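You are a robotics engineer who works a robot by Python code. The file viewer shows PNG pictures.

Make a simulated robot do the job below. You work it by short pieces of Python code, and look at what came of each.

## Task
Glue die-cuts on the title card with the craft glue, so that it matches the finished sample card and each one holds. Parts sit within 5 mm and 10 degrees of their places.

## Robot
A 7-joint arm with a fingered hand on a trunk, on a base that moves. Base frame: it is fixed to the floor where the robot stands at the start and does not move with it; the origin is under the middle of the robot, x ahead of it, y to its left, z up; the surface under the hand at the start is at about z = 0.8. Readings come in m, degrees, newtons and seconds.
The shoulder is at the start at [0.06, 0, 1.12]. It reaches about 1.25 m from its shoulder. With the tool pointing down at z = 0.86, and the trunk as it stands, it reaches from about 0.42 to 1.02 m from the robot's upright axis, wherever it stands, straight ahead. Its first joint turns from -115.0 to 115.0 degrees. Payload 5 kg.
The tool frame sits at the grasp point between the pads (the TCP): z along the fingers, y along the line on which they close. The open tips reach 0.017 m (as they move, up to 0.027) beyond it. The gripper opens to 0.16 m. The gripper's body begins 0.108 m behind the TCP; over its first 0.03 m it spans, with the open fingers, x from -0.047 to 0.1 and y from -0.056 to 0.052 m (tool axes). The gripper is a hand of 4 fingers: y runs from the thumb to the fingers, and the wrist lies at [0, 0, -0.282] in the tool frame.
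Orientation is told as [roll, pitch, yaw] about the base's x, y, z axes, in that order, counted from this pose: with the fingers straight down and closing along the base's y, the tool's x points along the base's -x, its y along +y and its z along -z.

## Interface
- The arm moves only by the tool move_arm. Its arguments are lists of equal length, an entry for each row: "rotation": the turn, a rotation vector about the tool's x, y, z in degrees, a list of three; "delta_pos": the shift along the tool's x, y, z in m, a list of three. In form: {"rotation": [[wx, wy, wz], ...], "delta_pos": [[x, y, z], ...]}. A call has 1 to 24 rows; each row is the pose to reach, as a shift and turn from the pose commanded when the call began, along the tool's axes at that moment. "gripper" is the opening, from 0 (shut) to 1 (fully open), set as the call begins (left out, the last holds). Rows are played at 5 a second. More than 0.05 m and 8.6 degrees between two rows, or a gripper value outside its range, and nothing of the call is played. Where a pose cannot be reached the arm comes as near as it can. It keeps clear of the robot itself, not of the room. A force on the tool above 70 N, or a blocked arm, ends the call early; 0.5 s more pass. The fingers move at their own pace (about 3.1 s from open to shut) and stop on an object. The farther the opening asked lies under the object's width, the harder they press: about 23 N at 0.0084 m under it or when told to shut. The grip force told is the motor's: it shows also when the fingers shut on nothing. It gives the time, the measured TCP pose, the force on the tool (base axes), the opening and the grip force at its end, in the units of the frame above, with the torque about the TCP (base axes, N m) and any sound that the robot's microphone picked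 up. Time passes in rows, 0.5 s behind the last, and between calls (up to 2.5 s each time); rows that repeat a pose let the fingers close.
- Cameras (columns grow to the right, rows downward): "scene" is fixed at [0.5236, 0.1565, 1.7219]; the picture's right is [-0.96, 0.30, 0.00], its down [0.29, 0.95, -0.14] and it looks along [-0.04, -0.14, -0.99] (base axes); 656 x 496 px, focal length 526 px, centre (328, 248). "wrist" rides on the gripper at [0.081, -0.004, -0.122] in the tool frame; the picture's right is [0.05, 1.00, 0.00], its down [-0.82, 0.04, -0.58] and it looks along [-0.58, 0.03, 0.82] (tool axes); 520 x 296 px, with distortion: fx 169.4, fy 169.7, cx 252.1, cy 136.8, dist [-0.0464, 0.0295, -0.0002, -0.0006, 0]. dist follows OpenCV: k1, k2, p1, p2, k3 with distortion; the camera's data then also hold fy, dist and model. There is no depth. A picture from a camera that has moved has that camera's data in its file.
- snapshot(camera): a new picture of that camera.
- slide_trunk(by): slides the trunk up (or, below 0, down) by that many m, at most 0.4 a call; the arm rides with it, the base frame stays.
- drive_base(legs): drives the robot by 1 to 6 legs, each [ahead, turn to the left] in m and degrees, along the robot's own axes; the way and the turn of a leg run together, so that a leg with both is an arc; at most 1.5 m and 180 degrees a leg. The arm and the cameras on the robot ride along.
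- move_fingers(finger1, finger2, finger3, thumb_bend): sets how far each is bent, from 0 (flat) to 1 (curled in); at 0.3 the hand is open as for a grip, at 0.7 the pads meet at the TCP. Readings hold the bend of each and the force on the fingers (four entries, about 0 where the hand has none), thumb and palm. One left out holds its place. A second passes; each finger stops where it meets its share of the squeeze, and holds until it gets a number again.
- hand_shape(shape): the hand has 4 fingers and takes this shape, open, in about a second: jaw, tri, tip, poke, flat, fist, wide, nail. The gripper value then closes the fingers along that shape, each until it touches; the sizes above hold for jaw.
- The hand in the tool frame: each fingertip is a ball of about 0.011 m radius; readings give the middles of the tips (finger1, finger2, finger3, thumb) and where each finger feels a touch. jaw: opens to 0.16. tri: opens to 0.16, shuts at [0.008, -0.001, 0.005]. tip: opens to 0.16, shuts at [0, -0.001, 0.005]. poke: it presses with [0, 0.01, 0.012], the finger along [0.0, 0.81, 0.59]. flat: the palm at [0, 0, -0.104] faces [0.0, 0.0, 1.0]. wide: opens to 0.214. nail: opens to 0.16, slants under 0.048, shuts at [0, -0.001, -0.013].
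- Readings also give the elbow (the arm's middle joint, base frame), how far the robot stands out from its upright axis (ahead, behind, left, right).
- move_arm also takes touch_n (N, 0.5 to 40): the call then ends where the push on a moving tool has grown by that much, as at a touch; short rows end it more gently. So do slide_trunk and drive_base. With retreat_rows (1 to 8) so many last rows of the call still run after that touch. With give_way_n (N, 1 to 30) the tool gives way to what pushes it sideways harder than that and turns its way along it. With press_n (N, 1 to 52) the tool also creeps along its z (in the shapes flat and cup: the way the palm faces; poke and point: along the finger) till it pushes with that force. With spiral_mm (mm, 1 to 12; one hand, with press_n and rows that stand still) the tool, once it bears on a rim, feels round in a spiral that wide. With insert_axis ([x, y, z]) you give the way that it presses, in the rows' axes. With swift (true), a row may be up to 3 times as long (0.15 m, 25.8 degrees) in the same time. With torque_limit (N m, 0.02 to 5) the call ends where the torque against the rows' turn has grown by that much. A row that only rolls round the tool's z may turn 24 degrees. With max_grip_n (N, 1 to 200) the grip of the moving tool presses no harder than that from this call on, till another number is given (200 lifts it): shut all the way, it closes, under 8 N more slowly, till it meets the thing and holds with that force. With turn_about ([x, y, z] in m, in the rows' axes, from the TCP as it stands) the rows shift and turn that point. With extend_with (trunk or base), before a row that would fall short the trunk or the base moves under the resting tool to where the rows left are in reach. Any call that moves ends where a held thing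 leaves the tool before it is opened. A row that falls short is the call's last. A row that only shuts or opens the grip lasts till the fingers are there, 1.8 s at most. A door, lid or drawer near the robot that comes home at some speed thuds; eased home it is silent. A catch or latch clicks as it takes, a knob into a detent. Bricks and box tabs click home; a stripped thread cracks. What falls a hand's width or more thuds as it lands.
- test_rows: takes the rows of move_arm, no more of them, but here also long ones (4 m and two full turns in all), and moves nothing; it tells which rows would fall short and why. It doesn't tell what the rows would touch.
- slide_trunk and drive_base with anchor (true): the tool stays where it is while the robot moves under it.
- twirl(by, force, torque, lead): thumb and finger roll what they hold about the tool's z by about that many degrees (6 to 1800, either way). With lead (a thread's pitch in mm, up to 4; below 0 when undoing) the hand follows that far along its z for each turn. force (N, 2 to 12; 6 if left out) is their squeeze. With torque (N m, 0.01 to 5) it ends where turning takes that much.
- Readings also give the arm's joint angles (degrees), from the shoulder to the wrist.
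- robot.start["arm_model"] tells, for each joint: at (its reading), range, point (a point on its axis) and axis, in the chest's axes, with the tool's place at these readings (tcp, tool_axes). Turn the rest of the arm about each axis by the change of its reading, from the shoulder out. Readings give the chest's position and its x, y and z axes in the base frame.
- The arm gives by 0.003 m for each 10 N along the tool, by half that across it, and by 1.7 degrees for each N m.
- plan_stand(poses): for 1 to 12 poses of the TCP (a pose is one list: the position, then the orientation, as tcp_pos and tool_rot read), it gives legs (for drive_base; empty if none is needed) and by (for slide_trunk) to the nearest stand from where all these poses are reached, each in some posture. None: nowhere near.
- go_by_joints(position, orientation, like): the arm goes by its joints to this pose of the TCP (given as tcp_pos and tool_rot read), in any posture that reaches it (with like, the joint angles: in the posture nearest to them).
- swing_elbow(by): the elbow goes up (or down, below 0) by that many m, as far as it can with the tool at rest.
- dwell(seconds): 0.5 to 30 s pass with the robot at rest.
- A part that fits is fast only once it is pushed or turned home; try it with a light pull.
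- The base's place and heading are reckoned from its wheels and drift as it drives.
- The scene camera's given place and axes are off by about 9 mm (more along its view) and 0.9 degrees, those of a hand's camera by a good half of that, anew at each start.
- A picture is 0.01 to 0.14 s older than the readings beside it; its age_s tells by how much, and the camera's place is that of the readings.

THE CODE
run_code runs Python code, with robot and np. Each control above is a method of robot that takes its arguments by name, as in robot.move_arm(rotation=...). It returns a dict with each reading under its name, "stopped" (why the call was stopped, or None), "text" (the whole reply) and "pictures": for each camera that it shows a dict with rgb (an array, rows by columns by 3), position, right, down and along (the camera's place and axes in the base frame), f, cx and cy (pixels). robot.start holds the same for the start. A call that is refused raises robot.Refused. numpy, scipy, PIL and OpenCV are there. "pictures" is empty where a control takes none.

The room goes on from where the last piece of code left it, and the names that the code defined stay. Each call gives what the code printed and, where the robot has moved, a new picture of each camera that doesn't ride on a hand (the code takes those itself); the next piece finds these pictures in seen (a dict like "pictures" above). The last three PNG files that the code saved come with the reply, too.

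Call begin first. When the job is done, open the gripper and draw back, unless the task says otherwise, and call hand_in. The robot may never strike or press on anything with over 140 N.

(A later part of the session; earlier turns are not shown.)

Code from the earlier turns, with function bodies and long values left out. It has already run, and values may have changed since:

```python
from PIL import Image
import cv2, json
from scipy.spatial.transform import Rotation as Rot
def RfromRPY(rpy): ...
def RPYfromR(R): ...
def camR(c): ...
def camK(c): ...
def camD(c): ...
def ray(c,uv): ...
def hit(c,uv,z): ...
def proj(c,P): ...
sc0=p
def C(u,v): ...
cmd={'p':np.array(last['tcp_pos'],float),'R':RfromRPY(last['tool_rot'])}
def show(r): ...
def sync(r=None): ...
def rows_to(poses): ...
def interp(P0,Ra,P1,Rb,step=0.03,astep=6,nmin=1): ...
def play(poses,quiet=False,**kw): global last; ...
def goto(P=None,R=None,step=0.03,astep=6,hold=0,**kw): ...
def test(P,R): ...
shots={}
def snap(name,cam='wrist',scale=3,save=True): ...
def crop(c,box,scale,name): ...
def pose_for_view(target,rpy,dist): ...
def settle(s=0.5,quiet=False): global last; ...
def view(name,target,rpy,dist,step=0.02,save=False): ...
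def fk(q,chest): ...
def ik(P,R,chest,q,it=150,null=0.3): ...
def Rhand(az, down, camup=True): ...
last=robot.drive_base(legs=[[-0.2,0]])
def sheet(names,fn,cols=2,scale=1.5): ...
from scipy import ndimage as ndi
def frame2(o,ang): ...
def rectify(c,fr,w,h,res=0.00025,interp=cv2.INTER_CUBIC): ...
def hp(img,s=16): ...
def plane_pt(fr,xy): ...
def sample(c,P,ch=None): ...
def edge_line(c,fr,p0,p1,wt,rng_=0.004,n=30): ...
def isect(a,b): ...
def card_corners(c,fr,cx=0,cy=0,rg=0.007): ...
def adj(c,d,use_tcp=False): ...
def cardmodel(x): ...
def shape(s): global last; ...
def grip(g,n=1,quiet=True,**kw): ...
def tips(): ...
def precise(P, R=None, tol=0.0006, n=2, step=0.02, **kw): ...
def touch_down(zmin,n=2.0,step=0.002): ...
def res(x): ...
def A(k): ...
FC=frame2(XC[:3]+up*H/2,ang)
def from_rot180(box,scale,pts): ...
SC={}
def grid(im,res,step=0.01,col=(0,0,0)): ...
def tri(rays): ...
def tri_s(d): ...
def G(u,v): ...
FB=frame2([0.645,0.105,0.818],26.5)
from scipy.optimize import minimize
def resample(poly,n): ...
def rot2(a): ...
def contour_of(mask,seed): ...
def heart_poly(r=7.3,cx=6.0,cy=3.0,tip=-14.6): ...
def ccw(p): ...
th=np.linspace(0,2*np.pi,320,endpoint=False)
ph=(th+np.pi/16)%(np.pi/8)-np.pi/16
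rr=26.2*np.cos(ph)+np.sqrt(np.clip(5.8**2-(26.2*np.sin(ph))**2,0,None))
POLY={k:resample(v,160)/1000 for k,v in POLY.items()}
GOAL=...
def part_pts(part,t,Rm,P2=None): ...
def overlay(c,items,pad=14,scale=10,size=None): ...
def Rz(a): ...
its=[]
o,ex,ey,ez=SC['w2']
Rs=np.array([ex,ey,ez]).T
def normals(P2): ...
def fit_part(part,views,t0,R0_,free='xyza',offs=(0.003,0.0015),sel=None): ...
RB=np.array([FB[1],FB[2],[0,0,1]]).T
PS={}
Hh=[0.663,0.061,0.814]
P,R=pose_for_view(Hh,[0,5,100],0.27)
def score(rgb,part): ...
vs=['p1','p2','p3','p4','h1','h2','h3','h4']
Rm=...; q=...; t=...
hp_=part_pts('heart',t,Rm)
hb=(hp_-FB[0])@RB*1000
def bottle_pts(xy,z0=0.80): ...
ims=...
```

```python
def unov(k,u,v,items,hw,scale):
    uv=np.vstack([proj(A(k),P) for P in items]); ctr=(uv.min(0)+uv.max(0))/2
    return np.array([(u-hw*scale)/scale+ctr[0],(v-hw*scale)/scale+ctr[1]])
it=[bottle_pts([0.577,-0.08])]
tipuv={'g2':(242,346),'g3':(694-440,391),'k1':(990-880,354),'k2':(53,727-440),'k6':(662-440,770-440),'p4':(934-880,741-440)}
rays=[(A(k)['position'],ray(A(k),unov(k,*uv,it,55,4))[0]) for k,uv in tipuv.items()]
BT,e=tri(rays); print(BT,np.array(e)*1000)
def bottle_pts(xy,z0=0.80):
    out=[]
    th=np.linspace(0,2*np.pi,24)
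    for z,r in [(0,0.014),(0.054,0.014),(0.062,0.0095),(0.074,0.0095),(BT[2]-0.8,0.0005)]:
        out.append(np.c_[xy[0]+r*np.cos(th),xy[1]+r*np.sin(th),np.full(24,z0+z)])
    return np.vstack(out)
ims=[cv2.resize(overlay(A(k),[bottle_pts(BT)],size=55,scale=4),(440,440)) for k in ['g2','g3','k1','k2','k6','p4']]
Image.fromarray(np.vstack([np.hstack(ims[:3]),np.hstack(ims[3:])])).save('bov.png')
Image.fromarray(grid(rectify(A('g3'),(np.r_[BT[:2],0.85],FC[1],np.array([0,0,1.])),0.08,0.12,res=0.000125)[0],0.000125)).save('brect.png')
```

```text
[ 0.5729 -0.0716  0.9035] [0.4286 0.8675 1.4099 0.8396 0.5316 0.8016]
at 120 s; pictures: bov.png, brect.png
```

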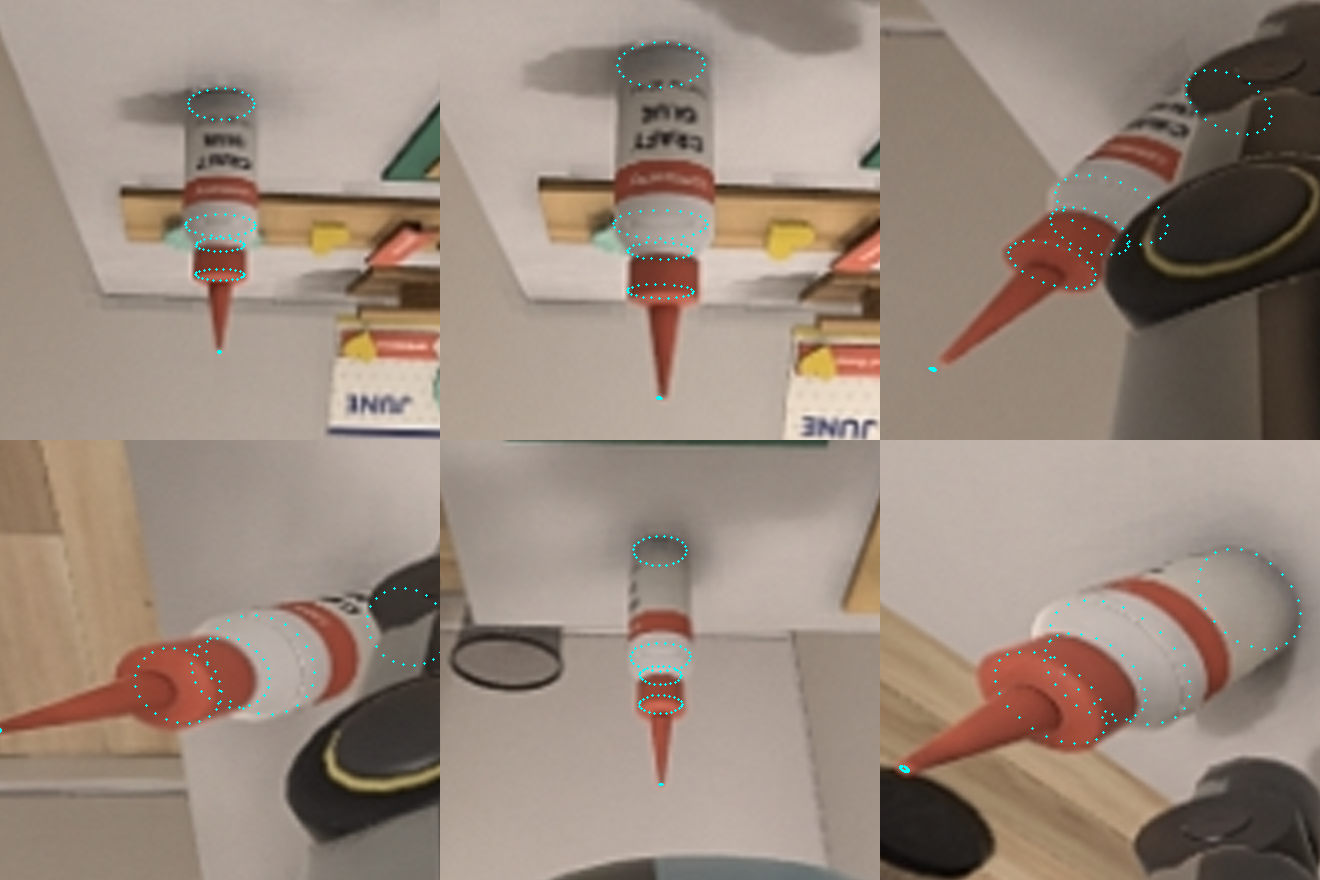

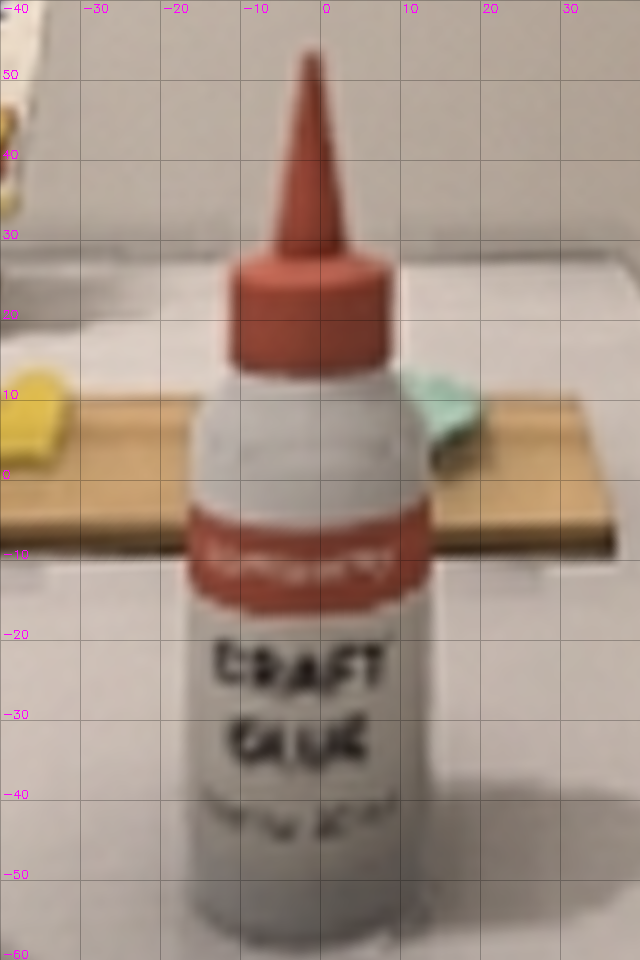

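```python
BXY=np.array([0.5725,-0.0711])
so,sx,sy,sz=SC['w5']
OBS={'bottle':np.array([[BXY[0]+dx,BXY[1]+dy,z] for z in np.linspace(0.80,0.875,6) for dx,dy in [(.015,0),(-.015,0),(0,.015),(0,-.015)]]+[[*BXY,0.89],[*BXY,0.904]]),
 'sample':np.array([so+sx*a+sy*b+sz*0.006 for a in np.linspace(-.077,.077,7) for b in np.linspace(-.051,.051,5)]+[[so[0]-0.055+sx[0]*a,so[1]-0.027+sx[1]*a,z] for a in np.linspace(-.06,.06,5) for z in (0.81,0.835)]),
 'gift':np.array([hit(sc0,uv,0.87)+[0,0.007,0] for uv in [(411,402),(372,443),(410,485),(450,440),(391,422),(430,421),(391,464)]]),
 'round':np.array([hit(sc0,(467+20*np.cos(a),386+20*np.sin(a)),0.86)+[0,0.007,0] for a in np.linspace(0,6.28,9)])}
BOXES=[((-.05,-.106,-.167),(.05,.135,.017)),((0,-.04,-.18),(.11,.04,-.10)),((-.07,-.07,-.36),(.07,.07,-.167))]
def clear(poses,skip=()):
    out={}
    for k,O in OBS.items():
        if k in skip: continue
        m=9
        for P,R in poses:
            Q=(O-P)@R
            for lo,hi in BOXES:
                m=min(m,np.linalg.norm(np.maximum(0,np.maximum(np.array(lo)-Q,Q-np.array(hi))),axis=1).min())
        out[k]=round(m,3)
    return out
def path(way,step=0.04,astep=8,start=None):
    P0,Ra=start or (cmd['p'],cmd['R']); ps=[]
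    for P,R in way:
        R=Ra if R is None else (RfromRPY(R) if np.ndim(R)==1 else R); P=np.array(P,float)
        ps+=interp(P0,Ra,P,R,step,astep); P0,Ra=P,R
    return ps
def travel(way,skip=(),minc=0.012,step=0.04,astep=8,**kw):
    ps=path(way,step,astep); cl=clear(ps,skip)
    if min(cl.values())<minc: raise RuntimeError('too near: %s'%cl)
    return play(ps,**kw)
goto(cmd['p']+[0,0,0.07])
travel([([0.52,0.03,1.0],[0,0,26]),([0.44,-0.08,1.0],[0,0,26])])
print(last['joint angles'])
ch=np.array(last['chest position'])
AZ=20; PHI=6
Rb=Rhand(AZ,PHI)
q,e,pts=ik(np.r_[BXY,0.849],Rb,ch,[35,60,15,120,-45,-75,85]); print(q.round(),e,pts[3]); qb=q
q,e,pts=ik(np.r_[BXY,0.93]-Rb[:,2]*0.1,Rb,ch,q); print(q.round(),e,pts[3]); qpre=q
for az in [0,10,20]:
  for xy in [(-0.037,0.004),(0.055,-0.029)]:
    Rd=Rhand(az,30,False); P=plane_pt(FC,xy)-Rd@[0.054,0,0]
    q,e,pts=ik(P,Rd,ch,[15,40,15,130,-20,-30,-95]); print(az,P,q.round(),round(e,4),pts[3],pts[5])
```

```text
t 121.3 pos [0.679, -0.0012, 0.99] rot [-0.2, 5.1, 100.1] F [0.5, -0.8, -0.5] T [-0.02, -0.01, 0.01] open 0.1595 ff 0.0 stopped None
t 124.6 pos [0.4396, -0.0782, 0.9997] rot [0.2, -0.2, 26.2] F [-0.3, 0.6, -0.8] T [-0.02, 0.03, -0.02] open 0.1595 ff 0.0 stopped None
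[30.3, 22.5, 27.2, 113.7, -13.5, 46.8, -111.9]
[ 51.  67.  32. 124. -49. -65.  67.] 3.3993813370865895e-16 [ 0.1853 -0.3513  1.2844]
[ 62.  54.  34. 138. -54. -65.  69.] 3.571218431871996e-16 [ 0.0886 -0.3643  1.3838]
0 [0.5013 0.1332 0.8527] [-20.  43.  -1. 137.  19. -60. -89.] 0.0 [0.219  0.1249 1.4547] [0.2573 0.1331 0.9935]
0 [0.5128 0.0361 0.8527] [ -6.  43.  -1. 139.   5. -62. -89.] 0.0 [0.238  0.039  1.4553] [0.2688 0.0361 0.9935]
10 [0.5009 0.1379 0.8527] [-13.  43.   1. 138.   4. -61. -90.] 0.0 [0.2305 0.0841 1.4552] [0.2606 0.0954 0.9935]
10 [0.5124 0.0408 0.8527] [  1.  43.   1. 138. -10. -61. -91.] 0.0 [ 0.2401 -0.008   1.4552] [ 0.2721 -0.0016  0.9935]
20 [0.4997 0.1424 0.8527] [ -6.  43.   3. 138. -11. -61. -92.] 0.0 [0.2385 0.0387 1.4548] [0.2704 0.0589 0.9935]
20 [0.5111 0.0454 0.8527] [  9.  43.   4. 137. -25. -59. -93.] 0.0 [ 0.2372 -0.0555  1.4538] [ 0.2819 -0.0381  0.9935]
at 125 s; pictures: scene
```

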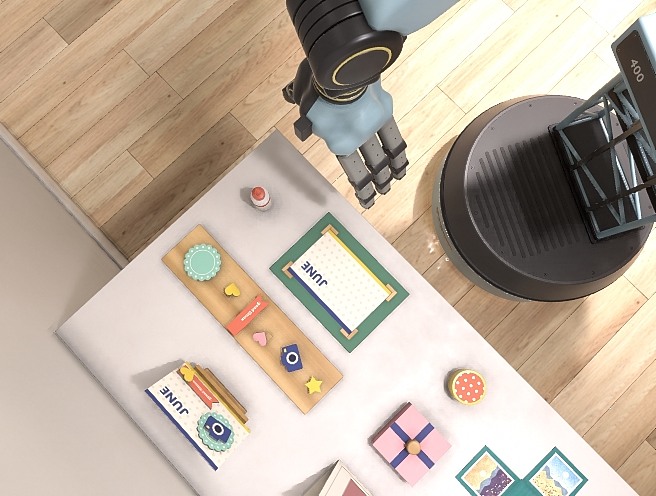

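```python
def by_joints(P,R,like):
    global last
    if np.ndim(R)==1: R=RfromRPY(R)
    last=robot.go_by_joints(position=[float(v) for v in P],orientation=[float(v) for v in RPYfromR(R)],like=[float(v) for v in like]); sync(); show(last); print(last['joint angles'],last['elbow'])
travel([([0.46,-0.10,1.07],[0,0,20])],gripper=0.5)
Phi=np.array([0.52,-0.10,1.05]); Rhi=Rhand(AZ,20)
qhi,e,pts=ik(Phi,Rhi,ch,[35,35,15,125,-40,-60,80]); print(qhi.round(),e,pts[3])
qs=[np.array(last['joint angles'])*(1-s_)+qhi*s_ for s_ in np.linspace(0,1,12)]
ps=[fk(q,ch)[:2] for q in qs]; print(clear(ps),np.array([p_[0] for p_ in ps]).round(2).tolist())
by_joints(Phi,Rhi,qhi)
```

```text
t 125.4 pos [0.4576, -0.0982, 1.0724] rot [0.2, -0.2, 20.4] F [0.2, -0.2, 0.4] T [0.02, 0.01, -0.01] open 0.134 ff 0.1 stopped None
[ 50.  26.  28. 135. -52. -47.  99.] 3.111247716674331e-16 [ 0.0463 -0.1824  1.5508]
{'bottle': np.float64(0.077), 'sample': np.float64(0.293), 'gift': np.float64(0.329), 'round': np.float64(0.332)} [[0.46, -0.1, 1.07], [0.48, -0.12, 1.05], [0.5, -0.14, 1.03], [0.51, -0.16, 1.02], [0.53, -0.17, 1.01], [0.54, -0.17, 1.01], [0.54, -0.17, 1.01], [0.55, -0.17, 1.01], [0.55, -0.15, 1.01], [0.54, -0.14, 1.02], [0.53, -0.12, 1.03], [0.52, -0.1, 1.05]]
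t 133.2 pos [0.5209, -0.1002, 1.0488] rot [0.0, 70.1, -159.7] F [-0.2, 0.1, -0.6] T [0.0, 0.02, 0.0] open 0.0791 ff 0.0 stopped None
[50.5, 26.4, 28.7, 135.3, -51.8, -46.8, 98.9] [0.0479, -0.1856, 1.5502]
at 133 s; pictures: scene
```

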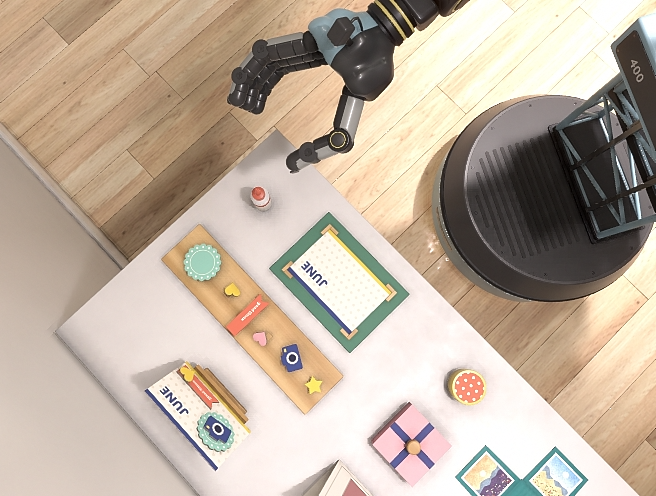

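```python
ZG=0.849
Pg=np.r_[BXY,ZG]-Rb[:,2]*0.005
hz=np.r_[Rb[:2,2],0]/np.linalg.norm(Rb[:2,2])
goto(Pg-hz*0.07+[0,0,0.09],Rb,step=0.025); print(last['joint angles'])
precise(Pg-hz*0.06+[0,0,0.02],Rb); print(last['joint angles'],last['fingertips'])
c=snap('g4')
Image.fromarray(overlay(A('g4'),[bottle_pts(BXY)],size=90,scale=5)).save('bov.png')
```

```text
t 134.6 pos [0.5015, -0.097, 0.9405] rot [0.8, 83.9, -159.5] F [-0.6, 0.5, -0.8] T [0.01, 0.01, -0.04] open 0.0791 ff 0.1 stopped None
[49.7, 49.9, 23.8, 136.0, -50.2, -71.8, 75.9]
t 137.3 pos [0.5121, -0.0928, 0.8712] rot [0.3, 83.9, -160.1] F [0.3, -0.4, 0.1] T [-0.01, -0.04, 0.0] open 0.0791 ff 0.0 stopped None
[47.1, 59.4, 21.4, 131.3, -50.8, -74.4, 71.8] [[0.0301, 0.0516, 0.0068], [0.0, 0.0497, 0.0057], [-0.0295, 0.0504, 0.006], [0.0005, -0.0515, 0.0042]]
at 137 s; pictures: scene, g4.png, bov.png
```

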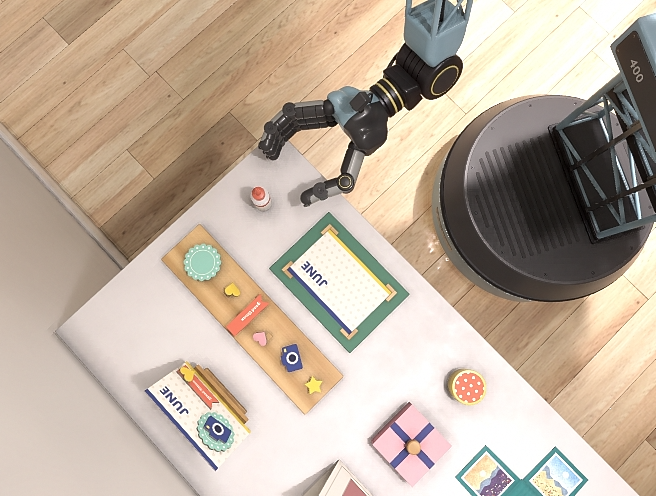

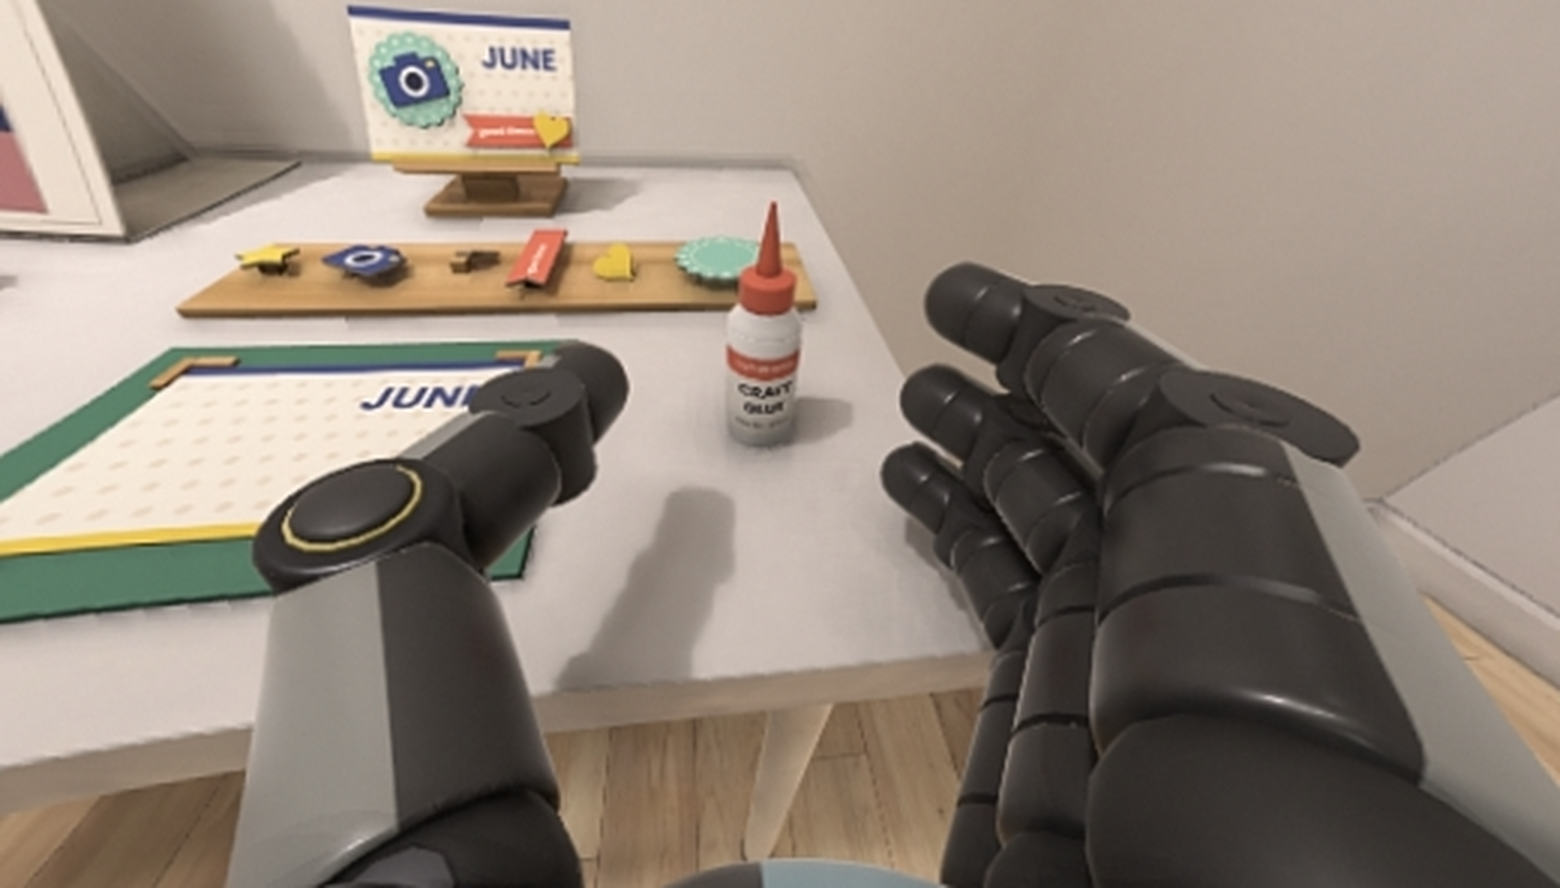

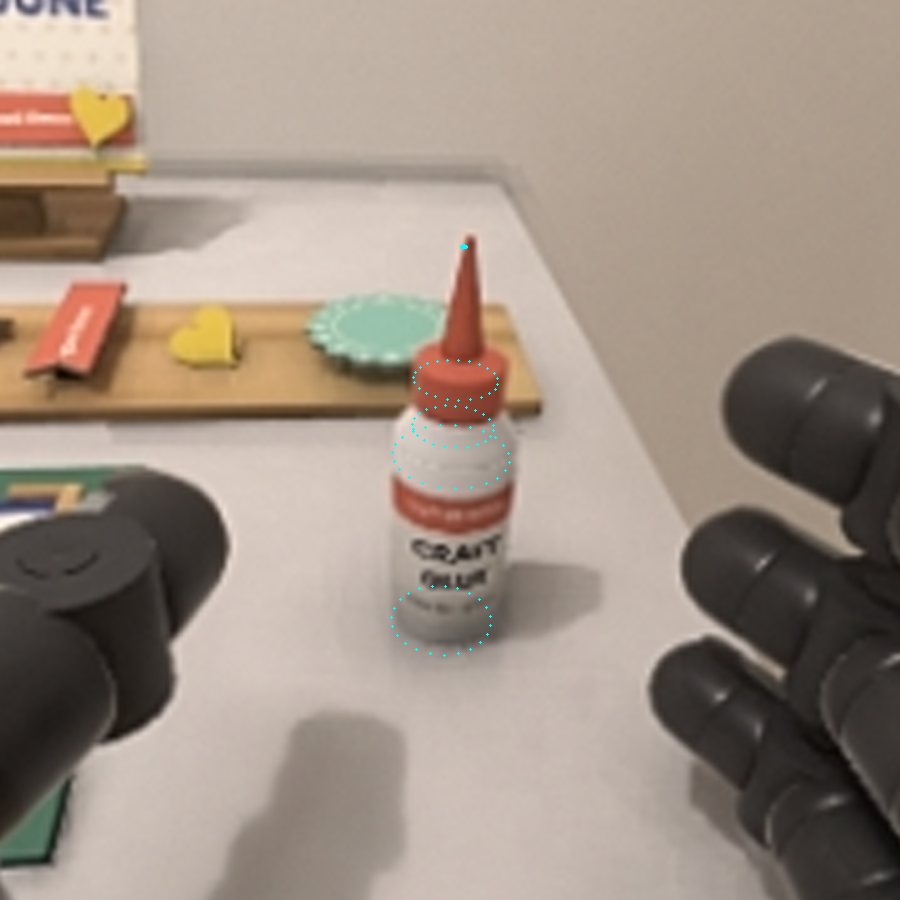

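```python
goto(Pg-hz*0.04+[0,0,0.012],Rb,gripper=0.06/0.16,hold=2)
r=touch_down(0.835); print(r.get('touch'),r['finger forces'],r['fingertips'])
zt=r['tcp_pos'][2]
if r.get('touch'): print([np.array(r['tcp_pos'])+RfromRPY(r['tool_rot'])@np.array(t_) for t_ in r['touch'] if isinstance(t_,list)])
goto(cmd['p']+[0,0,0.008],hold=1)
c=snap('g5')
```

```text
t 138.4 pos [0.5288, -0.086, 0.8629] rot [0.4, 83.9, -160.0] F [-1.4, 0.5, 0.0] T [0.02, 0.02, -0.01] open 0.0593 ff 0.0 stopped None
stopped in row 14: the force on the tool changed by as much as was asked; the commanded pose now lies on the row's line, as far along as the tool got
t 141.6 pos [0.5311, -0.0857, 0.8408] rot [1.3, 83.9, -159.0] F [0.5, 0.0, 1.0] T [-0.05, -0.06, 0.03] open 0.0596 ff 0.1 stopped stopped in row 14: the force on the tool changed by as much as was asked; the commanded pose now lies on the row's line, as far along as the tool got
[None, None, [-0.0401, 0.0406, 0.0062], None] [0.0, 0.0, 1.2, 0.0, 0.2, 0.1] [[0.0298, 0.0412, 0.0061], [0.0011, 0.04, 0.0061], [-0.03, 0.0405, 0.0061], [0.0, -0.0422, 0.0043]]
[array([ 0.5466, -0.1234,  0.8004])]
t 142.3 pos [0.5297, -0.0857, 0.8483] rot [-0.3, 84.1, -160.3] F [0.7, 1.1, 1.0] T [0.02, 0.02, 0.01] open 0.0593 ff 0.1 stopped None
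at 142 s; pictures: scene, g5.png
```

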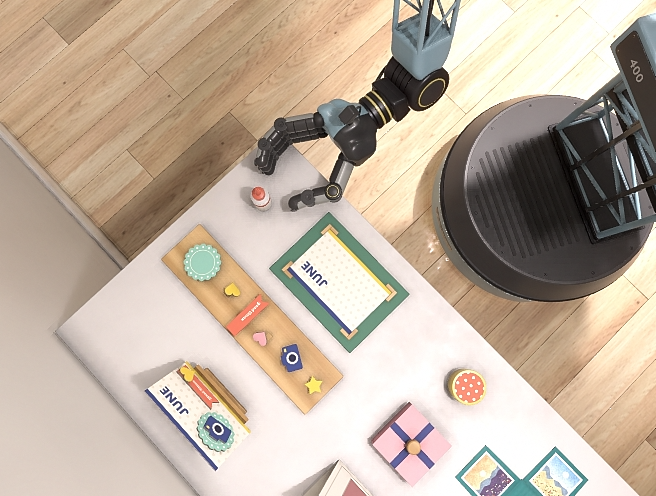

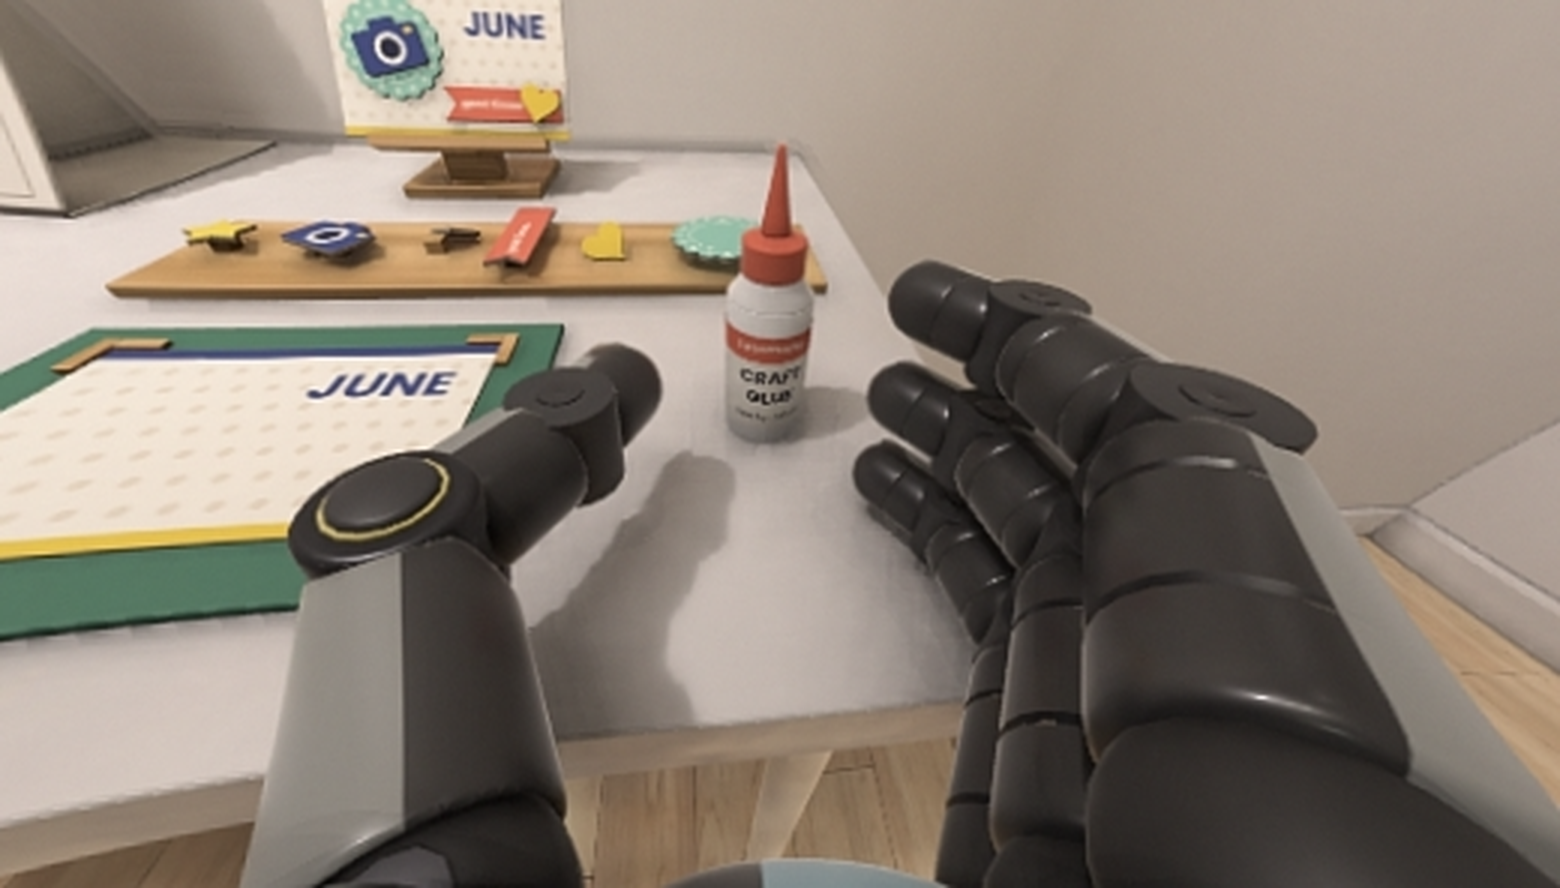

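```python
def px3(u,v): return ((u+.5)/3-.5,(v+.5)/3-.5)
r2=[(A('g5')['position'],ray(A('g5'),px3(782.5,144))[0]),(A('g4')['position'],ray(A('g4'),px3(773,202))[0])]
X,e=tri(rays+r2+r2); print(X,np.array(e)*1000)
for k,uv in [('g5',px3(782.5,144)),('g4',px3(773,202))]:
    o=A(k)['position']; d=ray(A(k),uv)[0]; t_=((np.r_[BXY,0]-o)@hz)/(d@hz); print(k,o+d*t_)
ZG=0.845
BXY=np.array([0.573,-0.0718])
Pg=np.r_[BXY,ZG]-Rb[:,2]*0.005
precise(Pg,Rb,step=0.01)
snap('g6',save=False)
grip(0.0,8,quiet=False,max_grip_n=4)
print(last['text'])
snap('g7')
```

```text
[ 0.5731 -0.0717  0.9042] [1.043  1.244  2.119  0.4972 0.3016 0.1593 0.8701 1.1894 0.8701 1.1894]
g5 [ 0.5728 -0.072   0.9051]
g4 [ 0.5729 -0.0722  0.9055]
t 144.8 pos [0.5688, -0.0752, 0.8447] rot [2.3, 83.9, -157.6] F [0.0, 0.5, -0.2] T [0.01, -0.02, -0.02] open 0.0593 ff 0.0 stopped None
t 147.7 pos [0.5689, -0.0753, 0.8446] rot [2.3, 83.9, -157.6] F [-0.5, 0.6, -0.2] T [-0.02, 0.0, 0.01] open 0.0247 ff 3.9 stopped None
t: 147.7
tcp_pos: [0.5689, -0.0753, 0.8446]
tool_rot: [2.3, 83.9, -157.6]
wrist_force: [-0.5, 0.6, -0.2]
mean force: [-0.05, -0.04, 0.08]
torque: [-0.02, 0.0, 0.01]
opening: 0.0247
finger_force: 3.9
shape: jaw
bend: [0.66, 0.64, 0.64, 0.63]
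finger forces: [1.0, 1.6, 1.4, 0.1, 3.7, 0.0]
fingertips: [[0.0305, 0.0192, 0.0059], [0.0002, 0.0228, 0.0064], [-0.03, 0.0222, 0.0054], [0.0002, -0.0262, 0.0038]]
touch: [[0.0307, 0.0101, 0.0046], [-0.0001, 0.0138, 0.0062], [-0.0307, 0.0118, 0.0065], [0.0002, -0.0158, 0.0041]]
joint angles: [43.3, 63.2, 23.1, 123.9, -47.9, -71.3, 72.3]
elbow: [0.2151, -0.3077, 1.3078]
joints allow a turn about the tool's z of: [170.0, -340.0]
trunk travel left (down, up): [-0.474, 0.516]
robot x, y, heading: [-0.1884, -0.0007, -0.2]
stands out: [0.79, 0.31, 0.35, 0.397]
chest position: [-0.1909, -0.001, 1.1191]
chest axes: [[1.0, -0.0031, -0.0001], [0.0031, 1.0, 0.0001], [0.0001, -0.0001, 1.0]]
at 148 s; pictures: scene, g7.png
```

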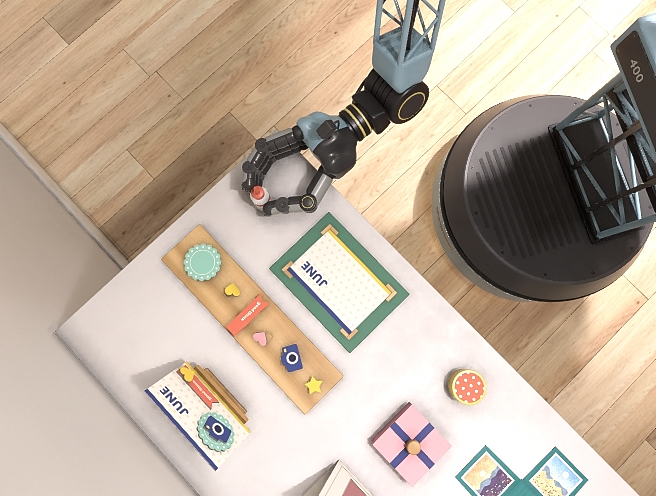

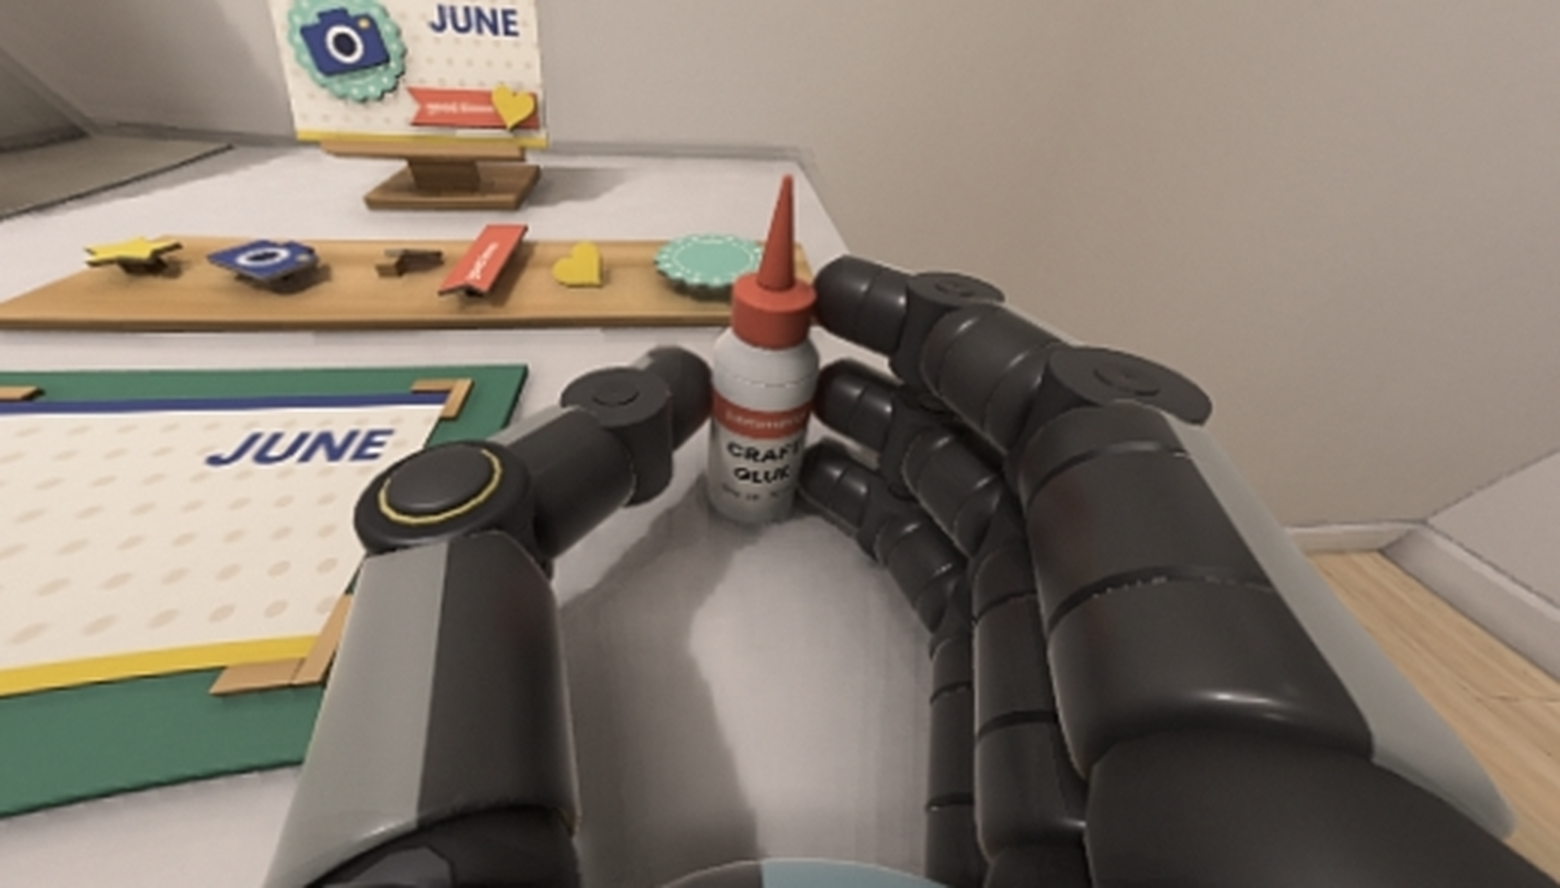

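```python
Pgrip=np.array(last['tcp_pos']); Rgrip=RfromRPY(last['tool_rot'])
def nozzle_px(c,near,win=14):
    a=c['rgb'].astype(float); red=np.clip((a[...,0]-a[...,1])/(a[...,0]+10)-0.18,0,None)
    u0,v0=int(near[0]),int(near[1]); sub=red[v0-win:v0+win+12,u0-win:u0+win]
    return sub,u0-win,v0-win
def in_tool(c,uv):
    c=A(c); o=c['R'].T@(c['position']-c['tcp']); d=c['R'].T@ray(c,uv)[0]; return o,d
def nozzle_tool(c,uv,L=0.0595,g=np.array([0,-0.001,0.005])):
    o,d=in_tool(c,uv); ts=np.linspace(0.09,0.16,1401); X=o+ts[:,None]*d
    return X[np.argmin(np.abs(X[:,2]-(g[2]-L*np.sin(np.radians(PHI)))))]
print('by geometry',Rgrip.T@(np.r_[BXY,0.9045]-Pgrip),'by picture',nozzle_tool(shots['g7'],px3(788,175)))
goto(cmd['p']+[0,0,0.03],step=0.008); goto(cmd['p']+[0,0,0.08],step=0.02,hold=2)
print(last['finger forces'],last['fingertips'],last.get('mean force'))
snap('g8')
```

```text
by geometry [ 0.0601 -0.0016 -0.0013] by picture [ 0.0602  0.0017 -0.0012]
t 149.0 pos [0.5699, -0.0757, 0.8757] rot [2.1, 83.8, -157.8] F [-0.2, 0.3, -0.5] T [-0.03, -0.01, 0.03] open 0.0247 ff 4.1 stopped None
t 150.2 pos [0.5696, -0.0728, 0.9535] rot [2.2, 83.8, -157.7] F [0.2, 0.0, 0.4] T [0.06, 0.0, -0.01] open 0.0247 ff 4.0 stopped None
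[1.0, 1.4, 1.5, 0.1, 3.8, 0.0] [[0.0305, 0.0192, 0.0059], [0.0002, 0.0228, 0.0064], [-0.03, 0.0222, 0.0054], [0.0002, -0.0262, 0.0038]] [-0.24, -0.18, -0.35]
at 150 s; pictures: scene, g8.png
```

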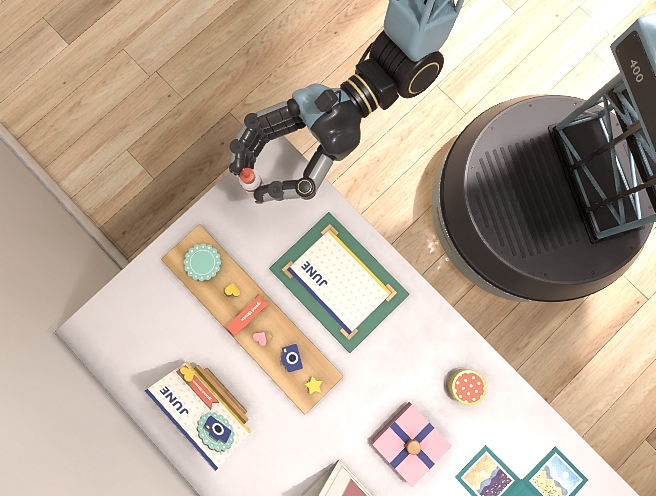

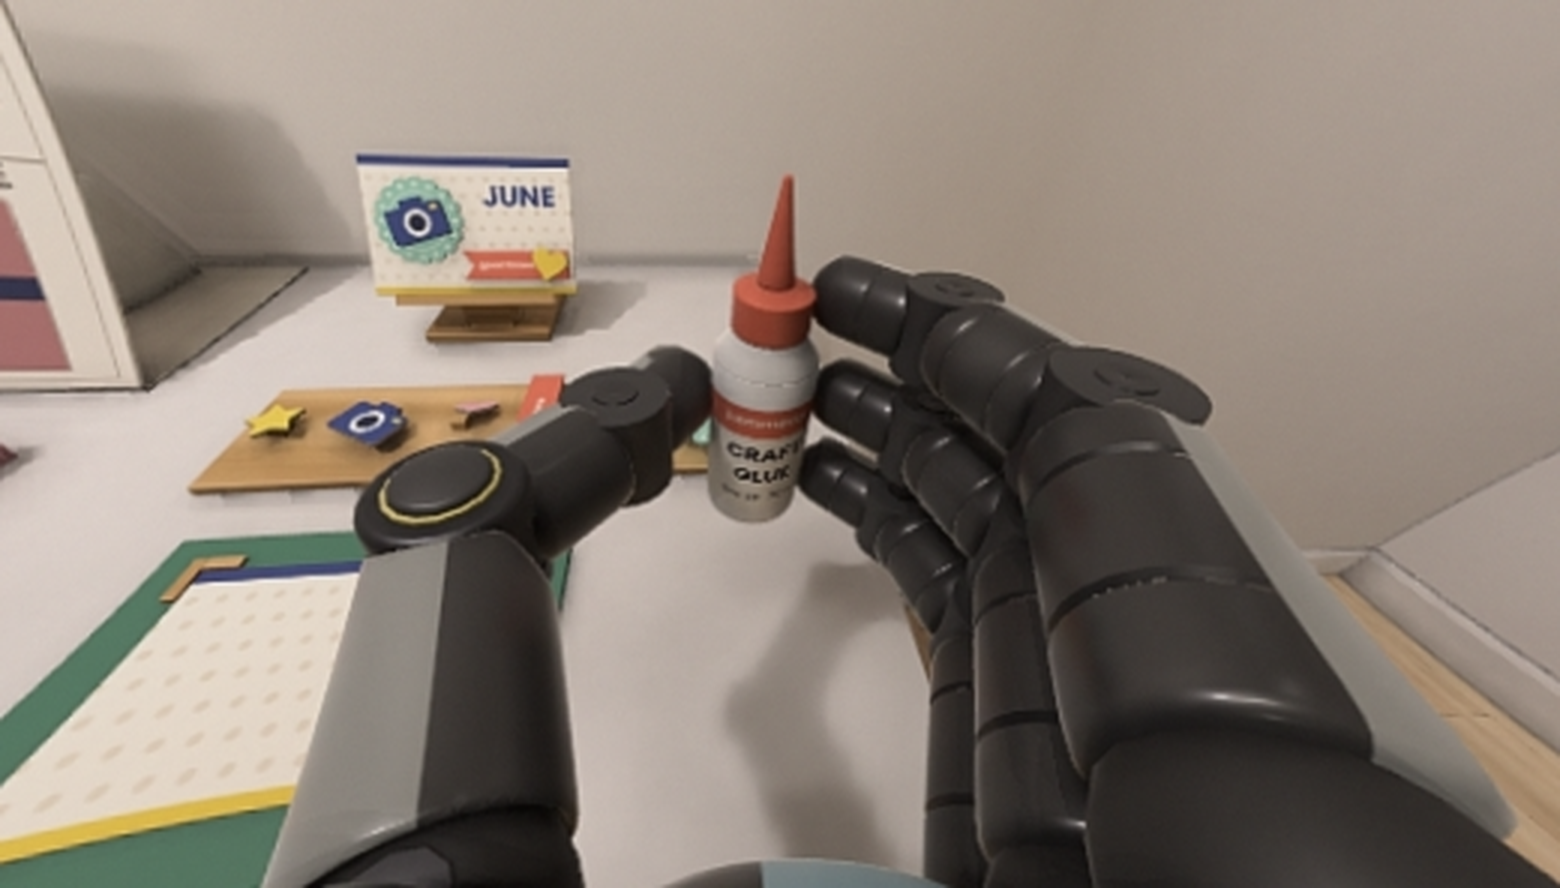

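```python
NZ=np.array([0.060,0.0015,-0.0012])
AZD=10; ALP=28
Rup=Rhand(AZD,ALP,True); Rdn=Rhand(AZD,ALP,False)
def card(x,y,h=0): return plane_pt(FC,[x,y])+[0,0,h]
def roll_path(xy,z=0.96,rev=False,n=24):
    ps=[]
    for a in np.linspace(0,-180,n+1):
        R=Rup@Rz(a); P=card(*xy)-R@NZ; P[2]=z; ps.append((P,R))
    return ps[::-1] if rev else ps
DO=(-0.0373,0.0041)
rp=roll_path(DO)
travel([rp[0]],skip=('bottle',),step=0.03,astep=5); print(last['joint angles'])
print(robot.test_rows(**rows_to(rp[1:]))['text'],clear(rp,('bottle',)))
play(rp[1:]); print(last['joint angles'],last['finger forces'])
def noz_goto(xy,h,**kw): return precise(card(*xy,h)-Rdn@NZ,Rdn,**kw)
noz_goto(DO,0.025); print(last['joint angles'],last['finger forces'])
c=snap('d0')
print(proj(A('d0'),c['tcp']+c['R']@NZ))
```

```text
t 152.1 pos [0.4764, 0.0857, 0.9569] rot [-0.3, 66.5, -167.7] F [0.3, -0.5, -0.7] T [0.0, -0.02, 0.0] open 0.0247 ff 4.0 stopped None
[27.4, 36.0, 35.0, 146.7, -1.5, -61.7, 68.7]
every row is in reach
fingertips at the last pose, as now bent (base frame): [[0.521, 0.114, 0.932], [0.532, 0.12, 0.959], [0.544, 0.121, 0.987], [0.541, 0.07, 0.96]] {'sample': np.float64(0.204), 'gift': np.float64(0.072), 'round': np.float64(0.099)}
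t 157.3 pos [0.5314, 0.0949, 0.9601] rot [0.2, -66.2, 12.2] F [-0.7, -0.5, -0.2] T [0.0, 0.03, 0.0] open 0.0247 ff 4.4 stopped None
[-18.1, 32.2, -13.6, 139.4, -9.8, -58.3, -80.5] [1.0, 1.5, 1.4, 0.0, 3.9, 0.1]
t 159.9 pos [0.5037, 0.1395, 0.8841] rot [0.3, -61.7, 9.7] F [-0.7, 0.1, 0.2] T [0.0, 0.02, -0.01] open 0.0247 ff 3.9 stopped None
[-23.7, 40.1, -10.5, 139.5, 1.7, -60.5, -82.2] [1.0, 1.4, 1.4, 0.0, 3.7, 0.0]
[[262.0595  58.3836]]
at 160 s; pictures: scene, d0.png
```

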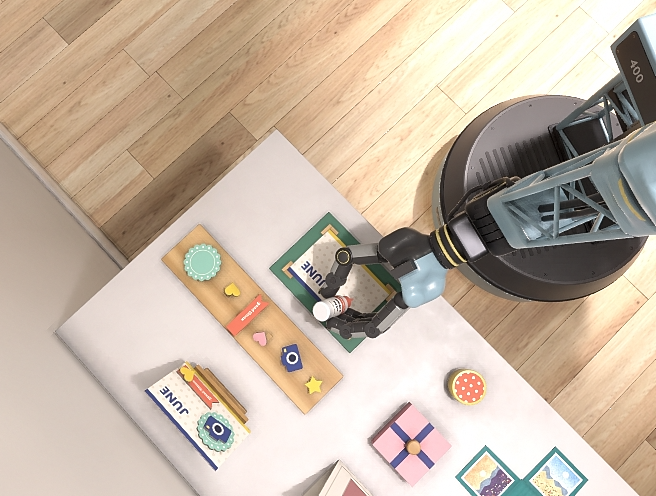

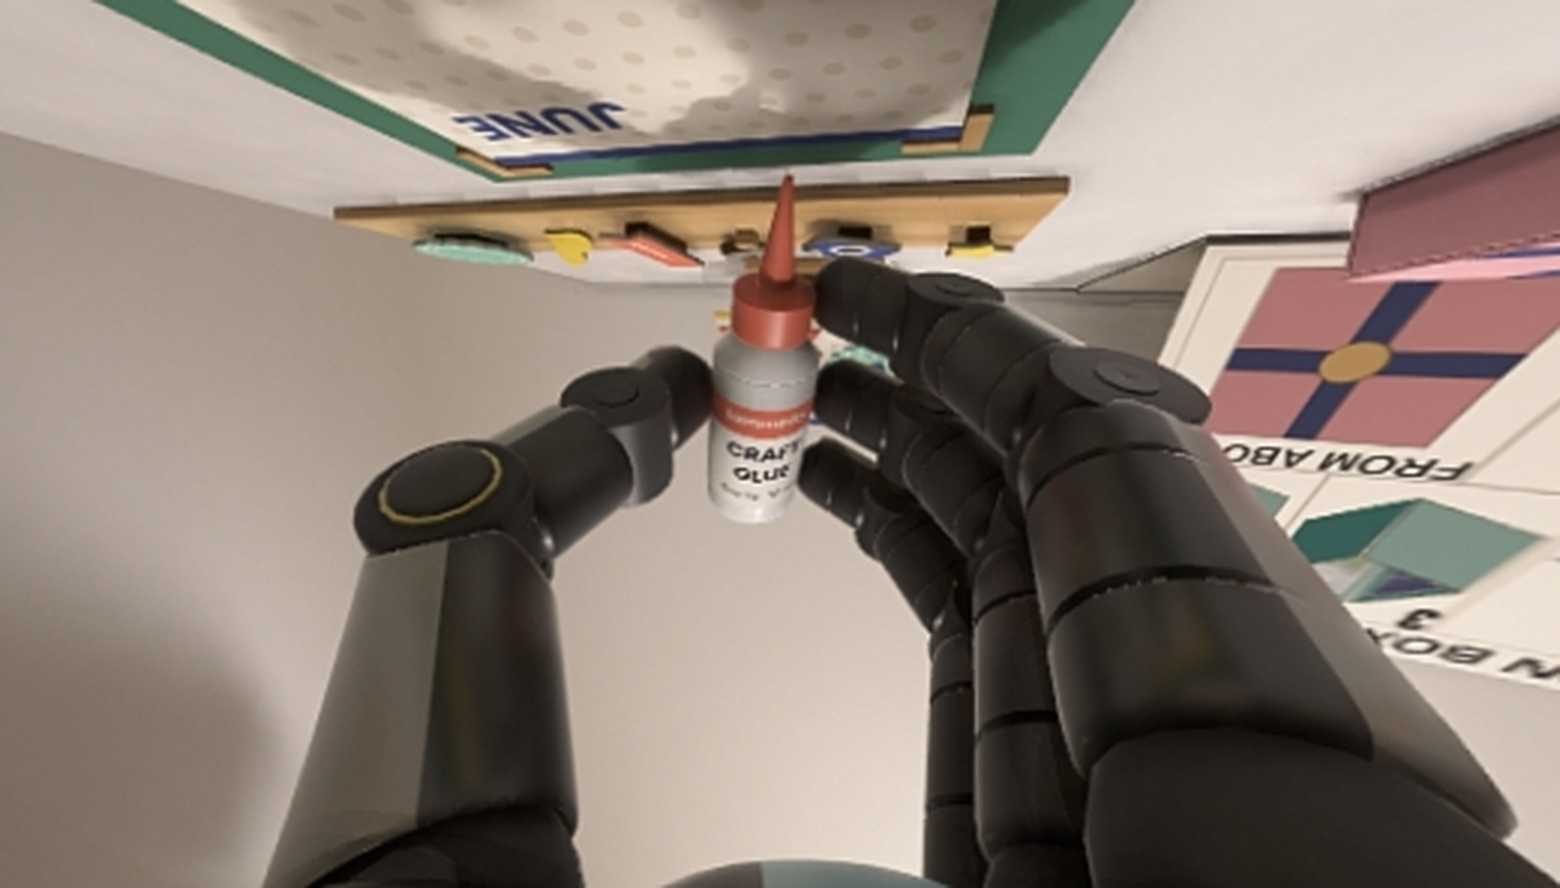

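```python
noz_goto(DO,0.004,step=0.005)
snap('e0',save=False)
def nozview(names,fn='noz',box=(232,36,292,76),scale=10,cols=2):
    ims=[np.array(Image.fromarray(shots[k]['rgb']).crop(box).rotate(180).resize(((box[2]-box[0])*scale,(box[3]-box[1])*scale),Image.BICUBIC)) for k in names]
    ims=[cv2.putText(im.copy(),k,(5,20),0,0.7,(0,0,255),2) for im,k in zip(ims,names)]
    while len(ims)%cols: ims.append(ims[0]*0)
    Image.fromarray(np.vstack([np.hstack(ims[i:i+cols]) for i in range(0,len(ims),cols)])).save(fn+'.png')
def squeeze(F,n,name):
    grip(0.0,n,max_grip_n=F); print('on ',last['t'],last['finger_force'],last['finger forces'],last['opening'],last['wrist_force'],last.get('sound'))
    snap(name+'a',save=False)
    grip(0.0,1,max_grip_n=4); print('off',last['t'],last['finger_force'],last['finger forces'],last['opening'])
    snap(name+'b',save=False)
squeeze(8,2,'e1')
nozview(['e0','e1a','e1b'])
```

```text
t 162.4 pos [0.5049, 0.1366, 0.8627] rot [-0.1, -62.1, 10.1] F [0.0, -0.7, -0.1] T [-0.02, 0.0, 0.0] open 0.0248 ff 4.0 stopped None
on  163.2 7.4 [2.1, 2.8, 2.4, 0.1, 7.4, 0.0] 0.0251 [0.0, 0.3, -1.0] None
off 163.9 4.2 [1.3, 2.0, 1.7, 0.0, 5.1, 0.1] 0.0243
at 164 s; pictures: scene, noz.png
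```

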